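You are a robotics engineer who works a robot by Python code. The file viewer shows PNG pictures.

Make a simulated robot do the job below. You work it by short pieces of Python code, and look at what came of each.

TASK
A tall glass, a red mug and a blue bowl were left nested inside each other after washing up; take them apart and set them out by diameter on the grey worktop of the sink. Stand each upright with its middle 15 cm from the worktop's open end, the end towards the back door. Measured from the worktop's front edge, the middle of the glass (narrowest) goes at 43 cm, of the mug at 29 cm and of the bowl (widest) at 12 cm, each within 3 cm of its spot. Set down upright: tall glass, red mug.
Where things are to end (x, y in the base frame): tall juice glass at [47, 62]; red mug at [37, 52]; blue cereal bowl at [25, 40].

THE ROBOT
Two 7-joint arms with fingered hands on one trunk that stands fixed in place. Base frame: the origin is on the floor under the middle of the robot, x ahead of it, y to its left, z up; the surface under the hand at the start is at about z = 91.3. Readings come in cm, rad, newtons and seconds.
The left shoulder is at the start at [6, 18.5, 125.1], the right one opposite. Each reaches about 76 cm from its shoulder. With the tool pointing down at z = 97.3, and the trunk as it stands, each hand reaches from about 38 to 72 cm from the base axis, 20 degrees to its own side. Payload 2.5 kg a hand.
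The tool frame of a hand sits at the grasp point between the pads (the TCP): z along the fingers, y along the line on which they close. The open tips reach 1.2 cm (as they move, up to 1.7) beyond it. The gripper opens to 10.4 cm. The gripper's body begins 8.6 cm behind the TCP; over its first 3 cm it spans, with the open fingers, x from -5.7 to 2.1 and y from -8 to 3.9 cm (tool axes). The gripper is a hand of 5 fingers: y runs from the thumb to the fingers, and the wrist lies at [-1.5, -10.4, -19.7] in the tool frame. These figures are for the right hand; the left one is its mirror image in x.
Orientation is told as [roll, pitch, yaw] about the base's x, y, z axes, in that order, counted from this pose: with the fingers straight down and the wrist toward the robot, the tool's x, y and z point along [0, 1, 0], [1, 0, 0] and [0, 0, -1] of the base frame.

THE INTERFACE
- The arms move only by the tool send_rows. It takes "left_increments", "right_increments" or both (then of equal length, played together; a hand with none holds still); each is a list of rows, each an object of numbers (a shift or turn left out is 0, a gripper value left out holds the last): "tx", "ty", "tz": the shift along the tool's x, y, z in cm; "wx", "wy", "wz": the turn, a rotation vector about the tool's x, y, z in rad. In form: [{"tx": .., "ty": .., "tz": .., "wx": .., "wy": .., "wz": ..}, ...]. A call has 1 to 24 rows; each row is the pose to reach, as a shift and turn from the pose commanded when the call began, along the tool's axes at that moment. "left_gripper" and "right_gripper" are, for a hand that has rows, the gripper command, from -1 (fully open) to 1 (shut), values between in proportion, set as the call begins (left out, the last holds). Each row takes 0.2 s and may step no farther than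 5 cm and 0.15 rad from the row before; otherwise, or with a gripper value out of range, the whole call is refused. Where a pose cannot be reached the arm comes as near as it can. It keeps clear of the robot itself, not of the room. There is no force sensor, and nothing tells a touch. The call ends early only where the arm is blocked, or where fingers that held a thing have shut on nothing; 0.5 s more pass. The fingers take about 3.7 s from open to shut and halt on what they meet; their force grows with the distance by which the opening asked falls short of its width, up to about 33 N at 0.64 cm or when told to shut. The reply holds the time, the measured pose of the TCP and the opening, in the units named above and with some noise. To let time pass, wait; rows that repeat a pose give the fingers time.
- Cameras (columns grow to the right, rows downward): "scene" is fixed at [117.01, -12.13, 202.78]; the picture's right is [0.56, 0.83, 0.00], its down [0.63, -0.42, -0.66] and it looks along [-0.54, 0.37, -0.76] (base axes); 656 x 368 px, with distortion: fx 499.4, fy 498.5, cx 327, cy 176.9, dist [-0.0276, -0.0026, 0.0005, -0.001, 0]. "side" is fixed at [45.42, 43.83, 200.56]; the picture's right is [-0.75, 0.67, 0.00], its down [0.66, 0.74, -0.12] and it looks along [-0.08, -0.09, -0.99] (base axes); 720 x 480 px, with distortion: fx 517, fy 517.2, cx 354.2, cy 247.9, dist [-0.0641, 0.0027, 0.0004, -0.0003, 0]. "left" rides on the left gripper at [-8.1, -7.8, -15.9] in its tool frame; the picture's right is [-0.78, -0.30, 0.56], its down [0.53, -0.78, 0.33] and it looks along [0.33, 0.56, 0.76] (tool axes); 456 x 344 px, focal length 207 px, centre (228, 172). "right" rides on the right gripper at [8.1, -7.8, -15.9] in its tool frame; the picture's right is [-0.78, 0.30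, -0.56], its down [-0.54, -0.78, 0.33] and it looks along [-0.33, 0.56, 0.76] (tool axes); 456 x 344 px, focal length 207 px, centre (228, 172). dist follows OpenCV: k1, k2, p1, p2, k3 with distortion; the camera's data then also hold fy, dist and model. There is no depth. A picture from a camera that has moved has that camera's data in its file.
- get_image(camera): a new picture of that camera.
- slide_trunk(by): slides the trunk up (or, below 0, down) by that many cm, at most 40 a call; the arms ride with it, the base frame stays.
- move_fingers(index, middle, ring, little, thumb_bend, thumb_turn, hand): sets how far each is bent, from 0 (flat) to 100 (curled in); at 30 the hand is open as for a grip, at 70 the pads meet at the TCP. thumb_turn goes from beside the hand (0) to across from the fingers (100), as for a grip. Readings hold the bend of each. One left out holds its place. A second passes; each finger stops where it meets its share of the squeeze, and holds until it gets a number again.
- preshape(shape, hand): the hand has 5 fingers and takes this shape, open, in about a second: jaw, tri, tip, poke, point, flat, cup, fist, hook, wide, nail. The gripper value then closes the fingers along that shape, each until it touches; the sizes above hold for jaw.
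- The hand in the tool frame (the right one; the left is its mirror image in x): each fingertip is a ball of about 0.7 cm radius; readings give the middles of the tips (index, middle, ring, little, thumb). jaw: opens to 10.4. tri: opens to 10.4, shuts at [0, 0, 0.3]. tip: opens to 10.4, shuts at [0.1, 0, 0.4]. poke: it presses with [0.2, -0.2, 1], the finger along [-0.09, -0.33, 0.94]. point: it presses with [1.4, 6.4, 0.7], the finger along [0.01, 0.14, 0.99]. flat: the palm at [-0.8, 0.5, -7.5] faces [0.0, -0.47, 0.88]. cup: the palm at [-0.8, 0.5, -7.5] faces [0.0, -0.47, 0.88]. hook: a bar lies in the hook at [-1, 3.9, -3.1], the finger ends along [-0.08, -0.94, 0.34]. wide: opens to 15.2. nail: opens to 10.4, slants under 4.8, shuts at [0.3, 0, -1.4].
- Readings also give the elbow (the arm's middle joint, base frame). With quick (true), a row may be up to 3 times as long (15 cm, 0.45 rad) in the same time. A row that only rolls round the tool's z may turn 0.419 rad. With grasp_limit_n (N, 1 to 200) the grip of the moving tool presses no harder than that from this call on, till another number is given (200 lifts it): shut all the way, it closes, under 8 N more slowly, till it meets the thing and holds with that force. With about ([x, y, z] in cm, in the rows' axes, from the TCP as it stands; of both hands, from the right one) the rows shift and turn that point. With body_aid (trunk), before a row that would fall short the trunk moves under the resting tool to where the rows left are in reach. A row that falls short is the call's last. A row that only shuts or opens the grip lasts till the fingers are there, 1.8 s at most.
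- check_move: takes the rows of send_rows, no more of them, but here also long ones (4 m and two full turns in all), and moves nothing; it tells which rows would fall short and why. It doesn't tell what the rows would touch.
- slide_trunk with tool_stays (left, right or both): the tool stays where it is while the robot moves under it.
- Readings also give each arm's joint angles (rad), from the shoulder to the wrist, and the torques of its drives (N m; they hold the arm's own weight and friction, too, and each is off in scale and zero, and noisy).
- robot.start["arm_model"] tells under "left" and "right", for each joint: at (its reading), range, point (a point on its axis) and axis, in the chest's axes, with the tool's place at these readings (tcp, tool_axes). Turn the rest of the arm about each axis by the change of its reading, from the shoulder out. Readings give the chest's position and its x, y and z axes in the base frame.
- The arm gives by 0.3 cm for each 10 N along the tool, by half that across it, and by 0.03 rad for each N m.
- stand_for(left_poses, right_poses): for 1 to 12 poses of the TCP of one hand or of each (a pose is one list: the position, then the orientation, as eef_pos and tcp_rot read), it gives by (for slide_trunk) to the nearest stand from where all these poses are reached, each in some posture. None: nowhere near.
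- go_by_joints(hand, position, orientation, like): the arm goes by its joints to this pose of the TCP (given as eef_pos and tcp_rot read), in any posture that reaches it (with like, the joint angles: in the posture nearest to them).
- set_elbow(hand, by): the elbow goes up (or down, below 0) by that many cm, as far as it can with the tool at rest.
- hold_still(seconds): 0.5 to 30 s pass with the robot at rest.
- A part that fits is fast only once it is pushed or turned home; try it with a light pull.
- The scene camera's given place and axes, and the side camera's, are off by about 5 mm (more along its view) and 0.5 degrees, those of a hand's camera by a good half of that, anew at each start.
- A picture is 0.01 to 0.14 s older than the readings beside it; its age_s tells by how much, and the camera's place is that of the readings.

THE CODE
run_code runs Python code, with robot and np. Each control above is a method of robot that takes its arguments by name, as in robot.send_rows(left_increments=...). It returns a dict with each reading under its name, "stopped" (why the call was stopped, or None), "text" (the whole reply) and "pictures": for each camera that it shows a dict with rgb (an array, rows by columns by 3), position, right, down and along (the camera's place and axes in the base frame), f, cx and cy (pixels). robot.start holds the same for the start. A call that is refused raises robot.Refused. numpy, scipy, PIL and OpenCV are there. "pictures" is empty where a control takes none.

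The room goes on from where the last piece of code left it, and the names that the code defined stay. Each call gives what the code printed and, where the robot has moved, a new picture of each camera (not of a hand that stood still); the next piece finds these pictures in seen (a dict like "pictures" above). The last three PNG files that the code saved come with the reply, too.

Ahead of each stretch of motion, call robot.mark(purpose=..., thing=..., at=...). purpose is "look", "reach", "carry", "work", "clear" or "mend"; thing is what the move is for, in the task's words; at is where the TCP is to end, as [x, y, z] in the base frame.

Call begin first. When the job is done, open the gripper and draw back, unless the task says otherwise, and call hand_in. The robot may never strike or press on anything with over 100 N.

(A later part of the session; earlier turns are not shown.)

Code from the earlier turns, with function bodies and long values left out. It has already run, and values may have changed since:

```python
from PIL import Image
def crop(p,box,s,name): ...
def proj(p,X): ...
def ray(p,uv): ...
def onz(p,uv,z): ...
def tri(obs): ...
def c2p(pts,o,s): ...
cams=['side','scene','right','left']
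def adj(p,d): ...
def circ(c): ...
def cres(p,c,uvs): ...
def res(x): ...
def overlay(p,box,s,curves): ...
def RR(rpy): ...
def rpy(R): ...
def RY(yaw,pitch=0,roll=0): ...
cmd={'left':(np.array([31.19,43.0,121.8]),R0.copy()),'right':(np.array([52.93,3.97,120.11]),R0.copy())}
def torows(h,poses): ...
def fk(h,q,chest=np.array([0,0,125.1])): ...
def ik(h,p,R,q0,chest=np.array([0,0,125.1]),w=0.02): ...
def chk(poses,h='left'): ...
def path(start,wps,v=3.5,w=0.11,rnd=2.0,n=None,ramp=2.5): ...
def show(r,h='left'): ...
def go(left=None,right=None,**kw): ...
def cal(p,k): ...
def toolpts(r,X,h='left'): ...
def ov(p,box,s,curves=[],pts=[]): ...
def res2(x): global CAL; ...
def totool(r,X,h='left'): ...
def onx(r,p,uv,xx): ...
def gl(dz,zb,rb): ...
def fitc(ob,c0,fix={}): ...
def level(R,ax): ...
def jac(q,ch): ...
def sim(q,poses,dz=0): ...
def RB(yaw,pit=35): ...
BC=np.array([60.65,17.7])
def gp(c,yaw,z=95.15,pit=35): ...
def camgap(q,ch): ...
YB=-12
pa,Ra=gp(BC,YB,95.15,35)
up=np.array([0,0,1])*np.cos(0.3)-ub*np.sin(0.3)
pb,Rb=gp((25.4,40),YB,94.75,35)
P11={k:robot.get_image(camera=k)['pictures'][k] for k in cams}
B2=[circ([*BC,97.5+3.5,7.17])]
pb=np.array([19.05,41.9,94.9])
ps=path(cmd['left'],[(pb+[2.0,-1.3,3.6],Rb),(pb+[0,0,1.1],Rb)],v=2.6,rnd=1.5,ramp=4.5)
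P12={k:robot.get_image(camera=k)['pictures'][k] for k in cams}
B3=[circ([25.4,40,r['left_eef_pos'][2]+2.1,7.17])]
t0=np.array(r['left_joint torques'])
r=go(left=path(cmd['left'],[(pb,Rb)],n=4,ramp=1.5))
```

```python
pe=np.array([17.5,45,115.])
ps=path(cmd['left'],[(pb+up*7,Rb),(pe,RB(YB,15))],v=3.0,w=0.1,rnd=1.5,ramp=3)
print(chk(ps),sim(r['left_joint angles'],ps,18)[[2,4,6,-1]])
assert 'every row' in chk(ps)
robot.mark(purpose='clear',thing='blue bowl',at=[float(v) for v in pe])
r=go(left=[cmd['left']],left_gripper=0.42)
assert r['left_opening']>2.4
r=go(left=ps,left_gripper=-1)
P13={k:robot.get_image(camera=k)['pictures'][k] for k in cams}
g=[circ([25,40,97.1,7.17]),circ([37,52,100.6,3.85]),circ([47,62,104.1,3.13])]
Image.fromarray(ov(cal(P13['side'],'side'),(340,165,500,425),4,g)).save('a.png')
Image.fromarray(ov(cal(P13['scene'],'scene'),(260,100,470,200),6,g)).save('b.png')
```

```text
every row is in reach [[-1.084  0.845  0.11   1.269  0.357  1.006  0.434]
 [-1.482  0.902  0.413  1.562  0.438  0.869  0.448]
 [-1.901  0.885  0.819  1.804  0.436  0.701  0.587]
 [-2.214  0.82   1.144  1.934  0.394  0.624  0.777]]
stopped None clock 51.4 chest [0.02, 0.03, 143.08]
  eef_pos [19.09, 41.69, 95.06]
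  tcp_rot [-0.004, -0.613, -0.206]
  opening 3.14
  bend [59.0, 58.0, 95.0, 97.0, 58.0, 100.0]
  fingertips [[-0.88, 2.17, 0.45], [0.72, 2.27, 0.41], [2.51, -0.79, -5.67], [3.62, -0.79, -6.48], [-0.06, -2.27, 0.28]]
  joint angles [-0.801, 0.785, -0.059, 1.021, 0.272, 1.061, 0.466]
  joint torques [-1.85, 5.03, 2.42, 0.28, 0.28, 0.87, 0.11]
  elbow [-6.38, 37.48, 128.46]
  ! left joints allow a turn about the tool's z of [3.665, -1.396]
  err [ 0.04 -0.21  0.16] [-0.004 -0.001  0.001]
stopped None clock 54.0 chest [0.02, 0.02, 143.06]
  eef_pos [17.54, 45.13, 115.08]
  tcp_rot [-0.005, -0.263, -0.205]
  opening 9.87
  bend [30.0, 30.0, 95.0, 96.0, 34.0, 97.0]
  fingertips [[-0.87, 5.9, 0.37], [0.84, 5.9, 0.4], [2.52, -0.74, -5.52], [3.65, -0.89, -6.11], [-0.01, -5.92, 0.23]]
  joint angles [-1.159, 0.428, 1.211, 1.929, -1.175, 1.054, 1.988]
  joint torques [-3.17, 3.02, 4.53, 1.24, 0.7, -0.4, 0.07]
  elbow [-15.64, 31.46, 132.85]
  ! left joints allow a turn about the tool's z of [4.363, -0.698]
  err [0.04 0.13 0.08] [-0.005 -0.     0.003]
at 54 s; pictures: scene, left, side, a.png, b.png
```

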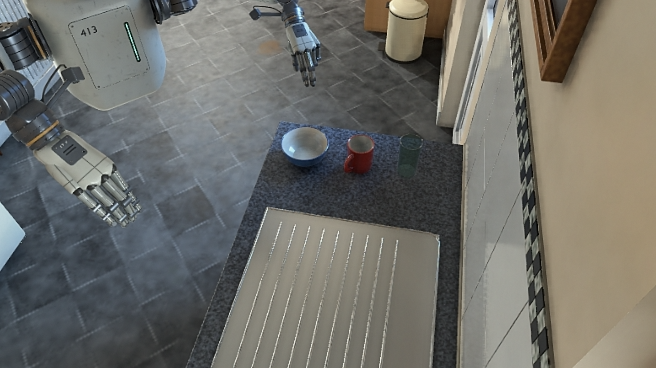

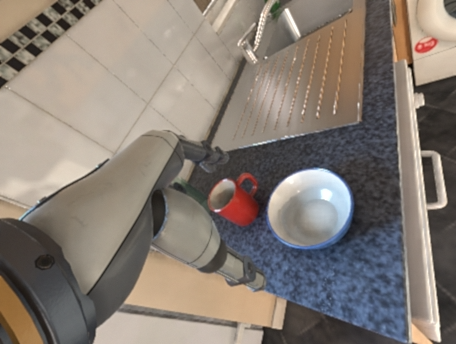

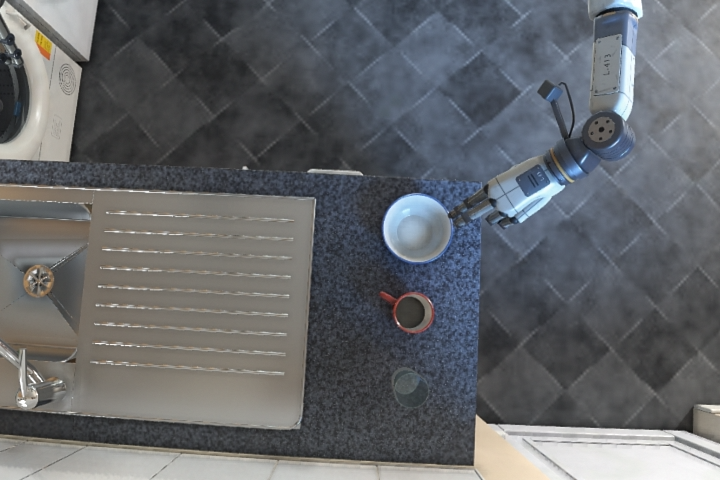

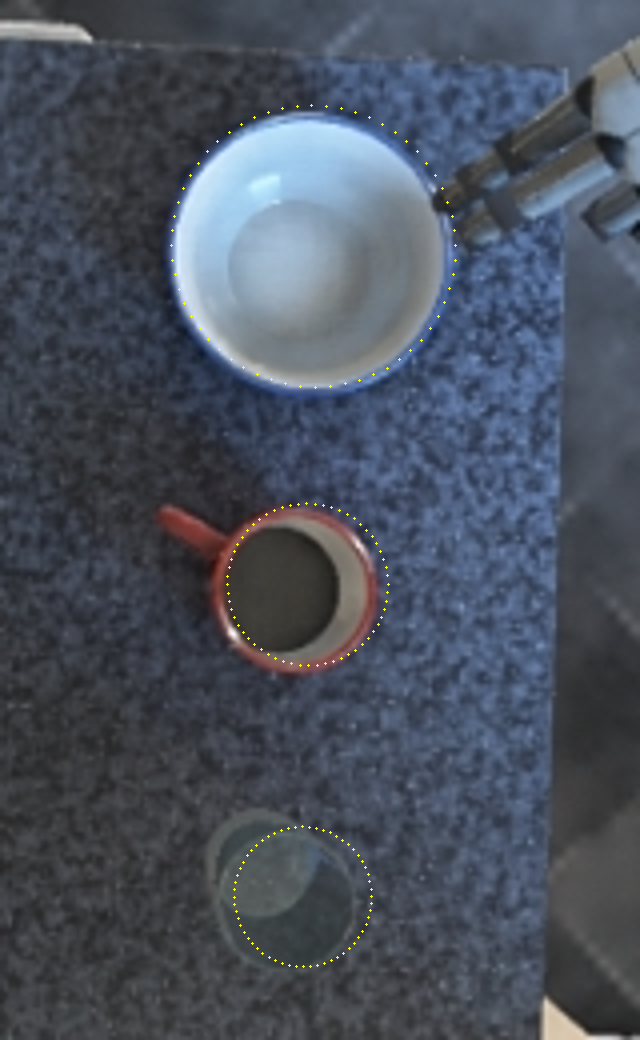

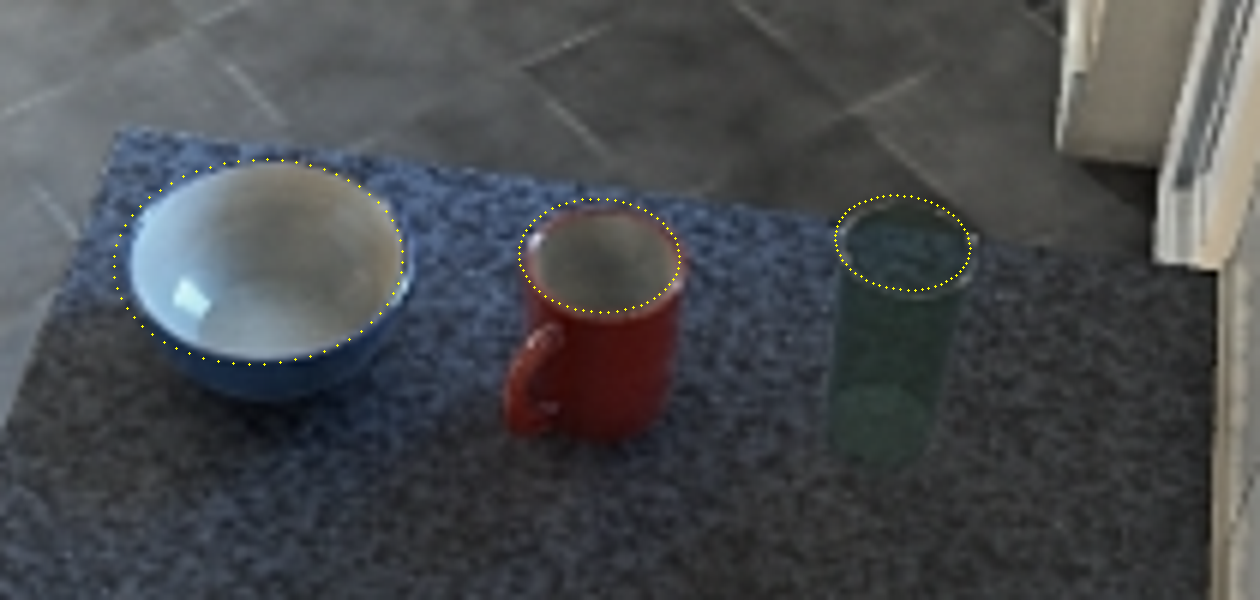

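```python
p=cal(P13['side'],'side');f=lambda uv,z:onz(p,c2p(uv,(340,165),4),z)[:2]
c=f((567,69),91.3);e=f((543,1000),91.3)-c;e/=np.linalg.norm(e);fr=f((0,40),91.3)-c;fr/=np.linalg.norm(fr)
cr=lambda a,b:abs(a[0]*b[1]-a[1]*b[0])
for n,uv,z in[('glass',(286,899),104.1),('mug',(295,590),100.6),('bowl',(310,255),97.1)]:
    X=f(uv,z);print(n,X.round(1),'from open end',round(cr(X-c,e),1),'from front',round(cr(X-c,fr),1))
```

```text
glass [47.7 61.6] from open end 15.0 from front 42.5
mug [37.6 51.8] from open end 14.7 from front 28.5
bowl [25.5 40.3] from open end 14.2 from front 11.8
at 54 s; pictures: none, as the robot has not moved
```

Request:
hand_in()

```text
Handed in.
```

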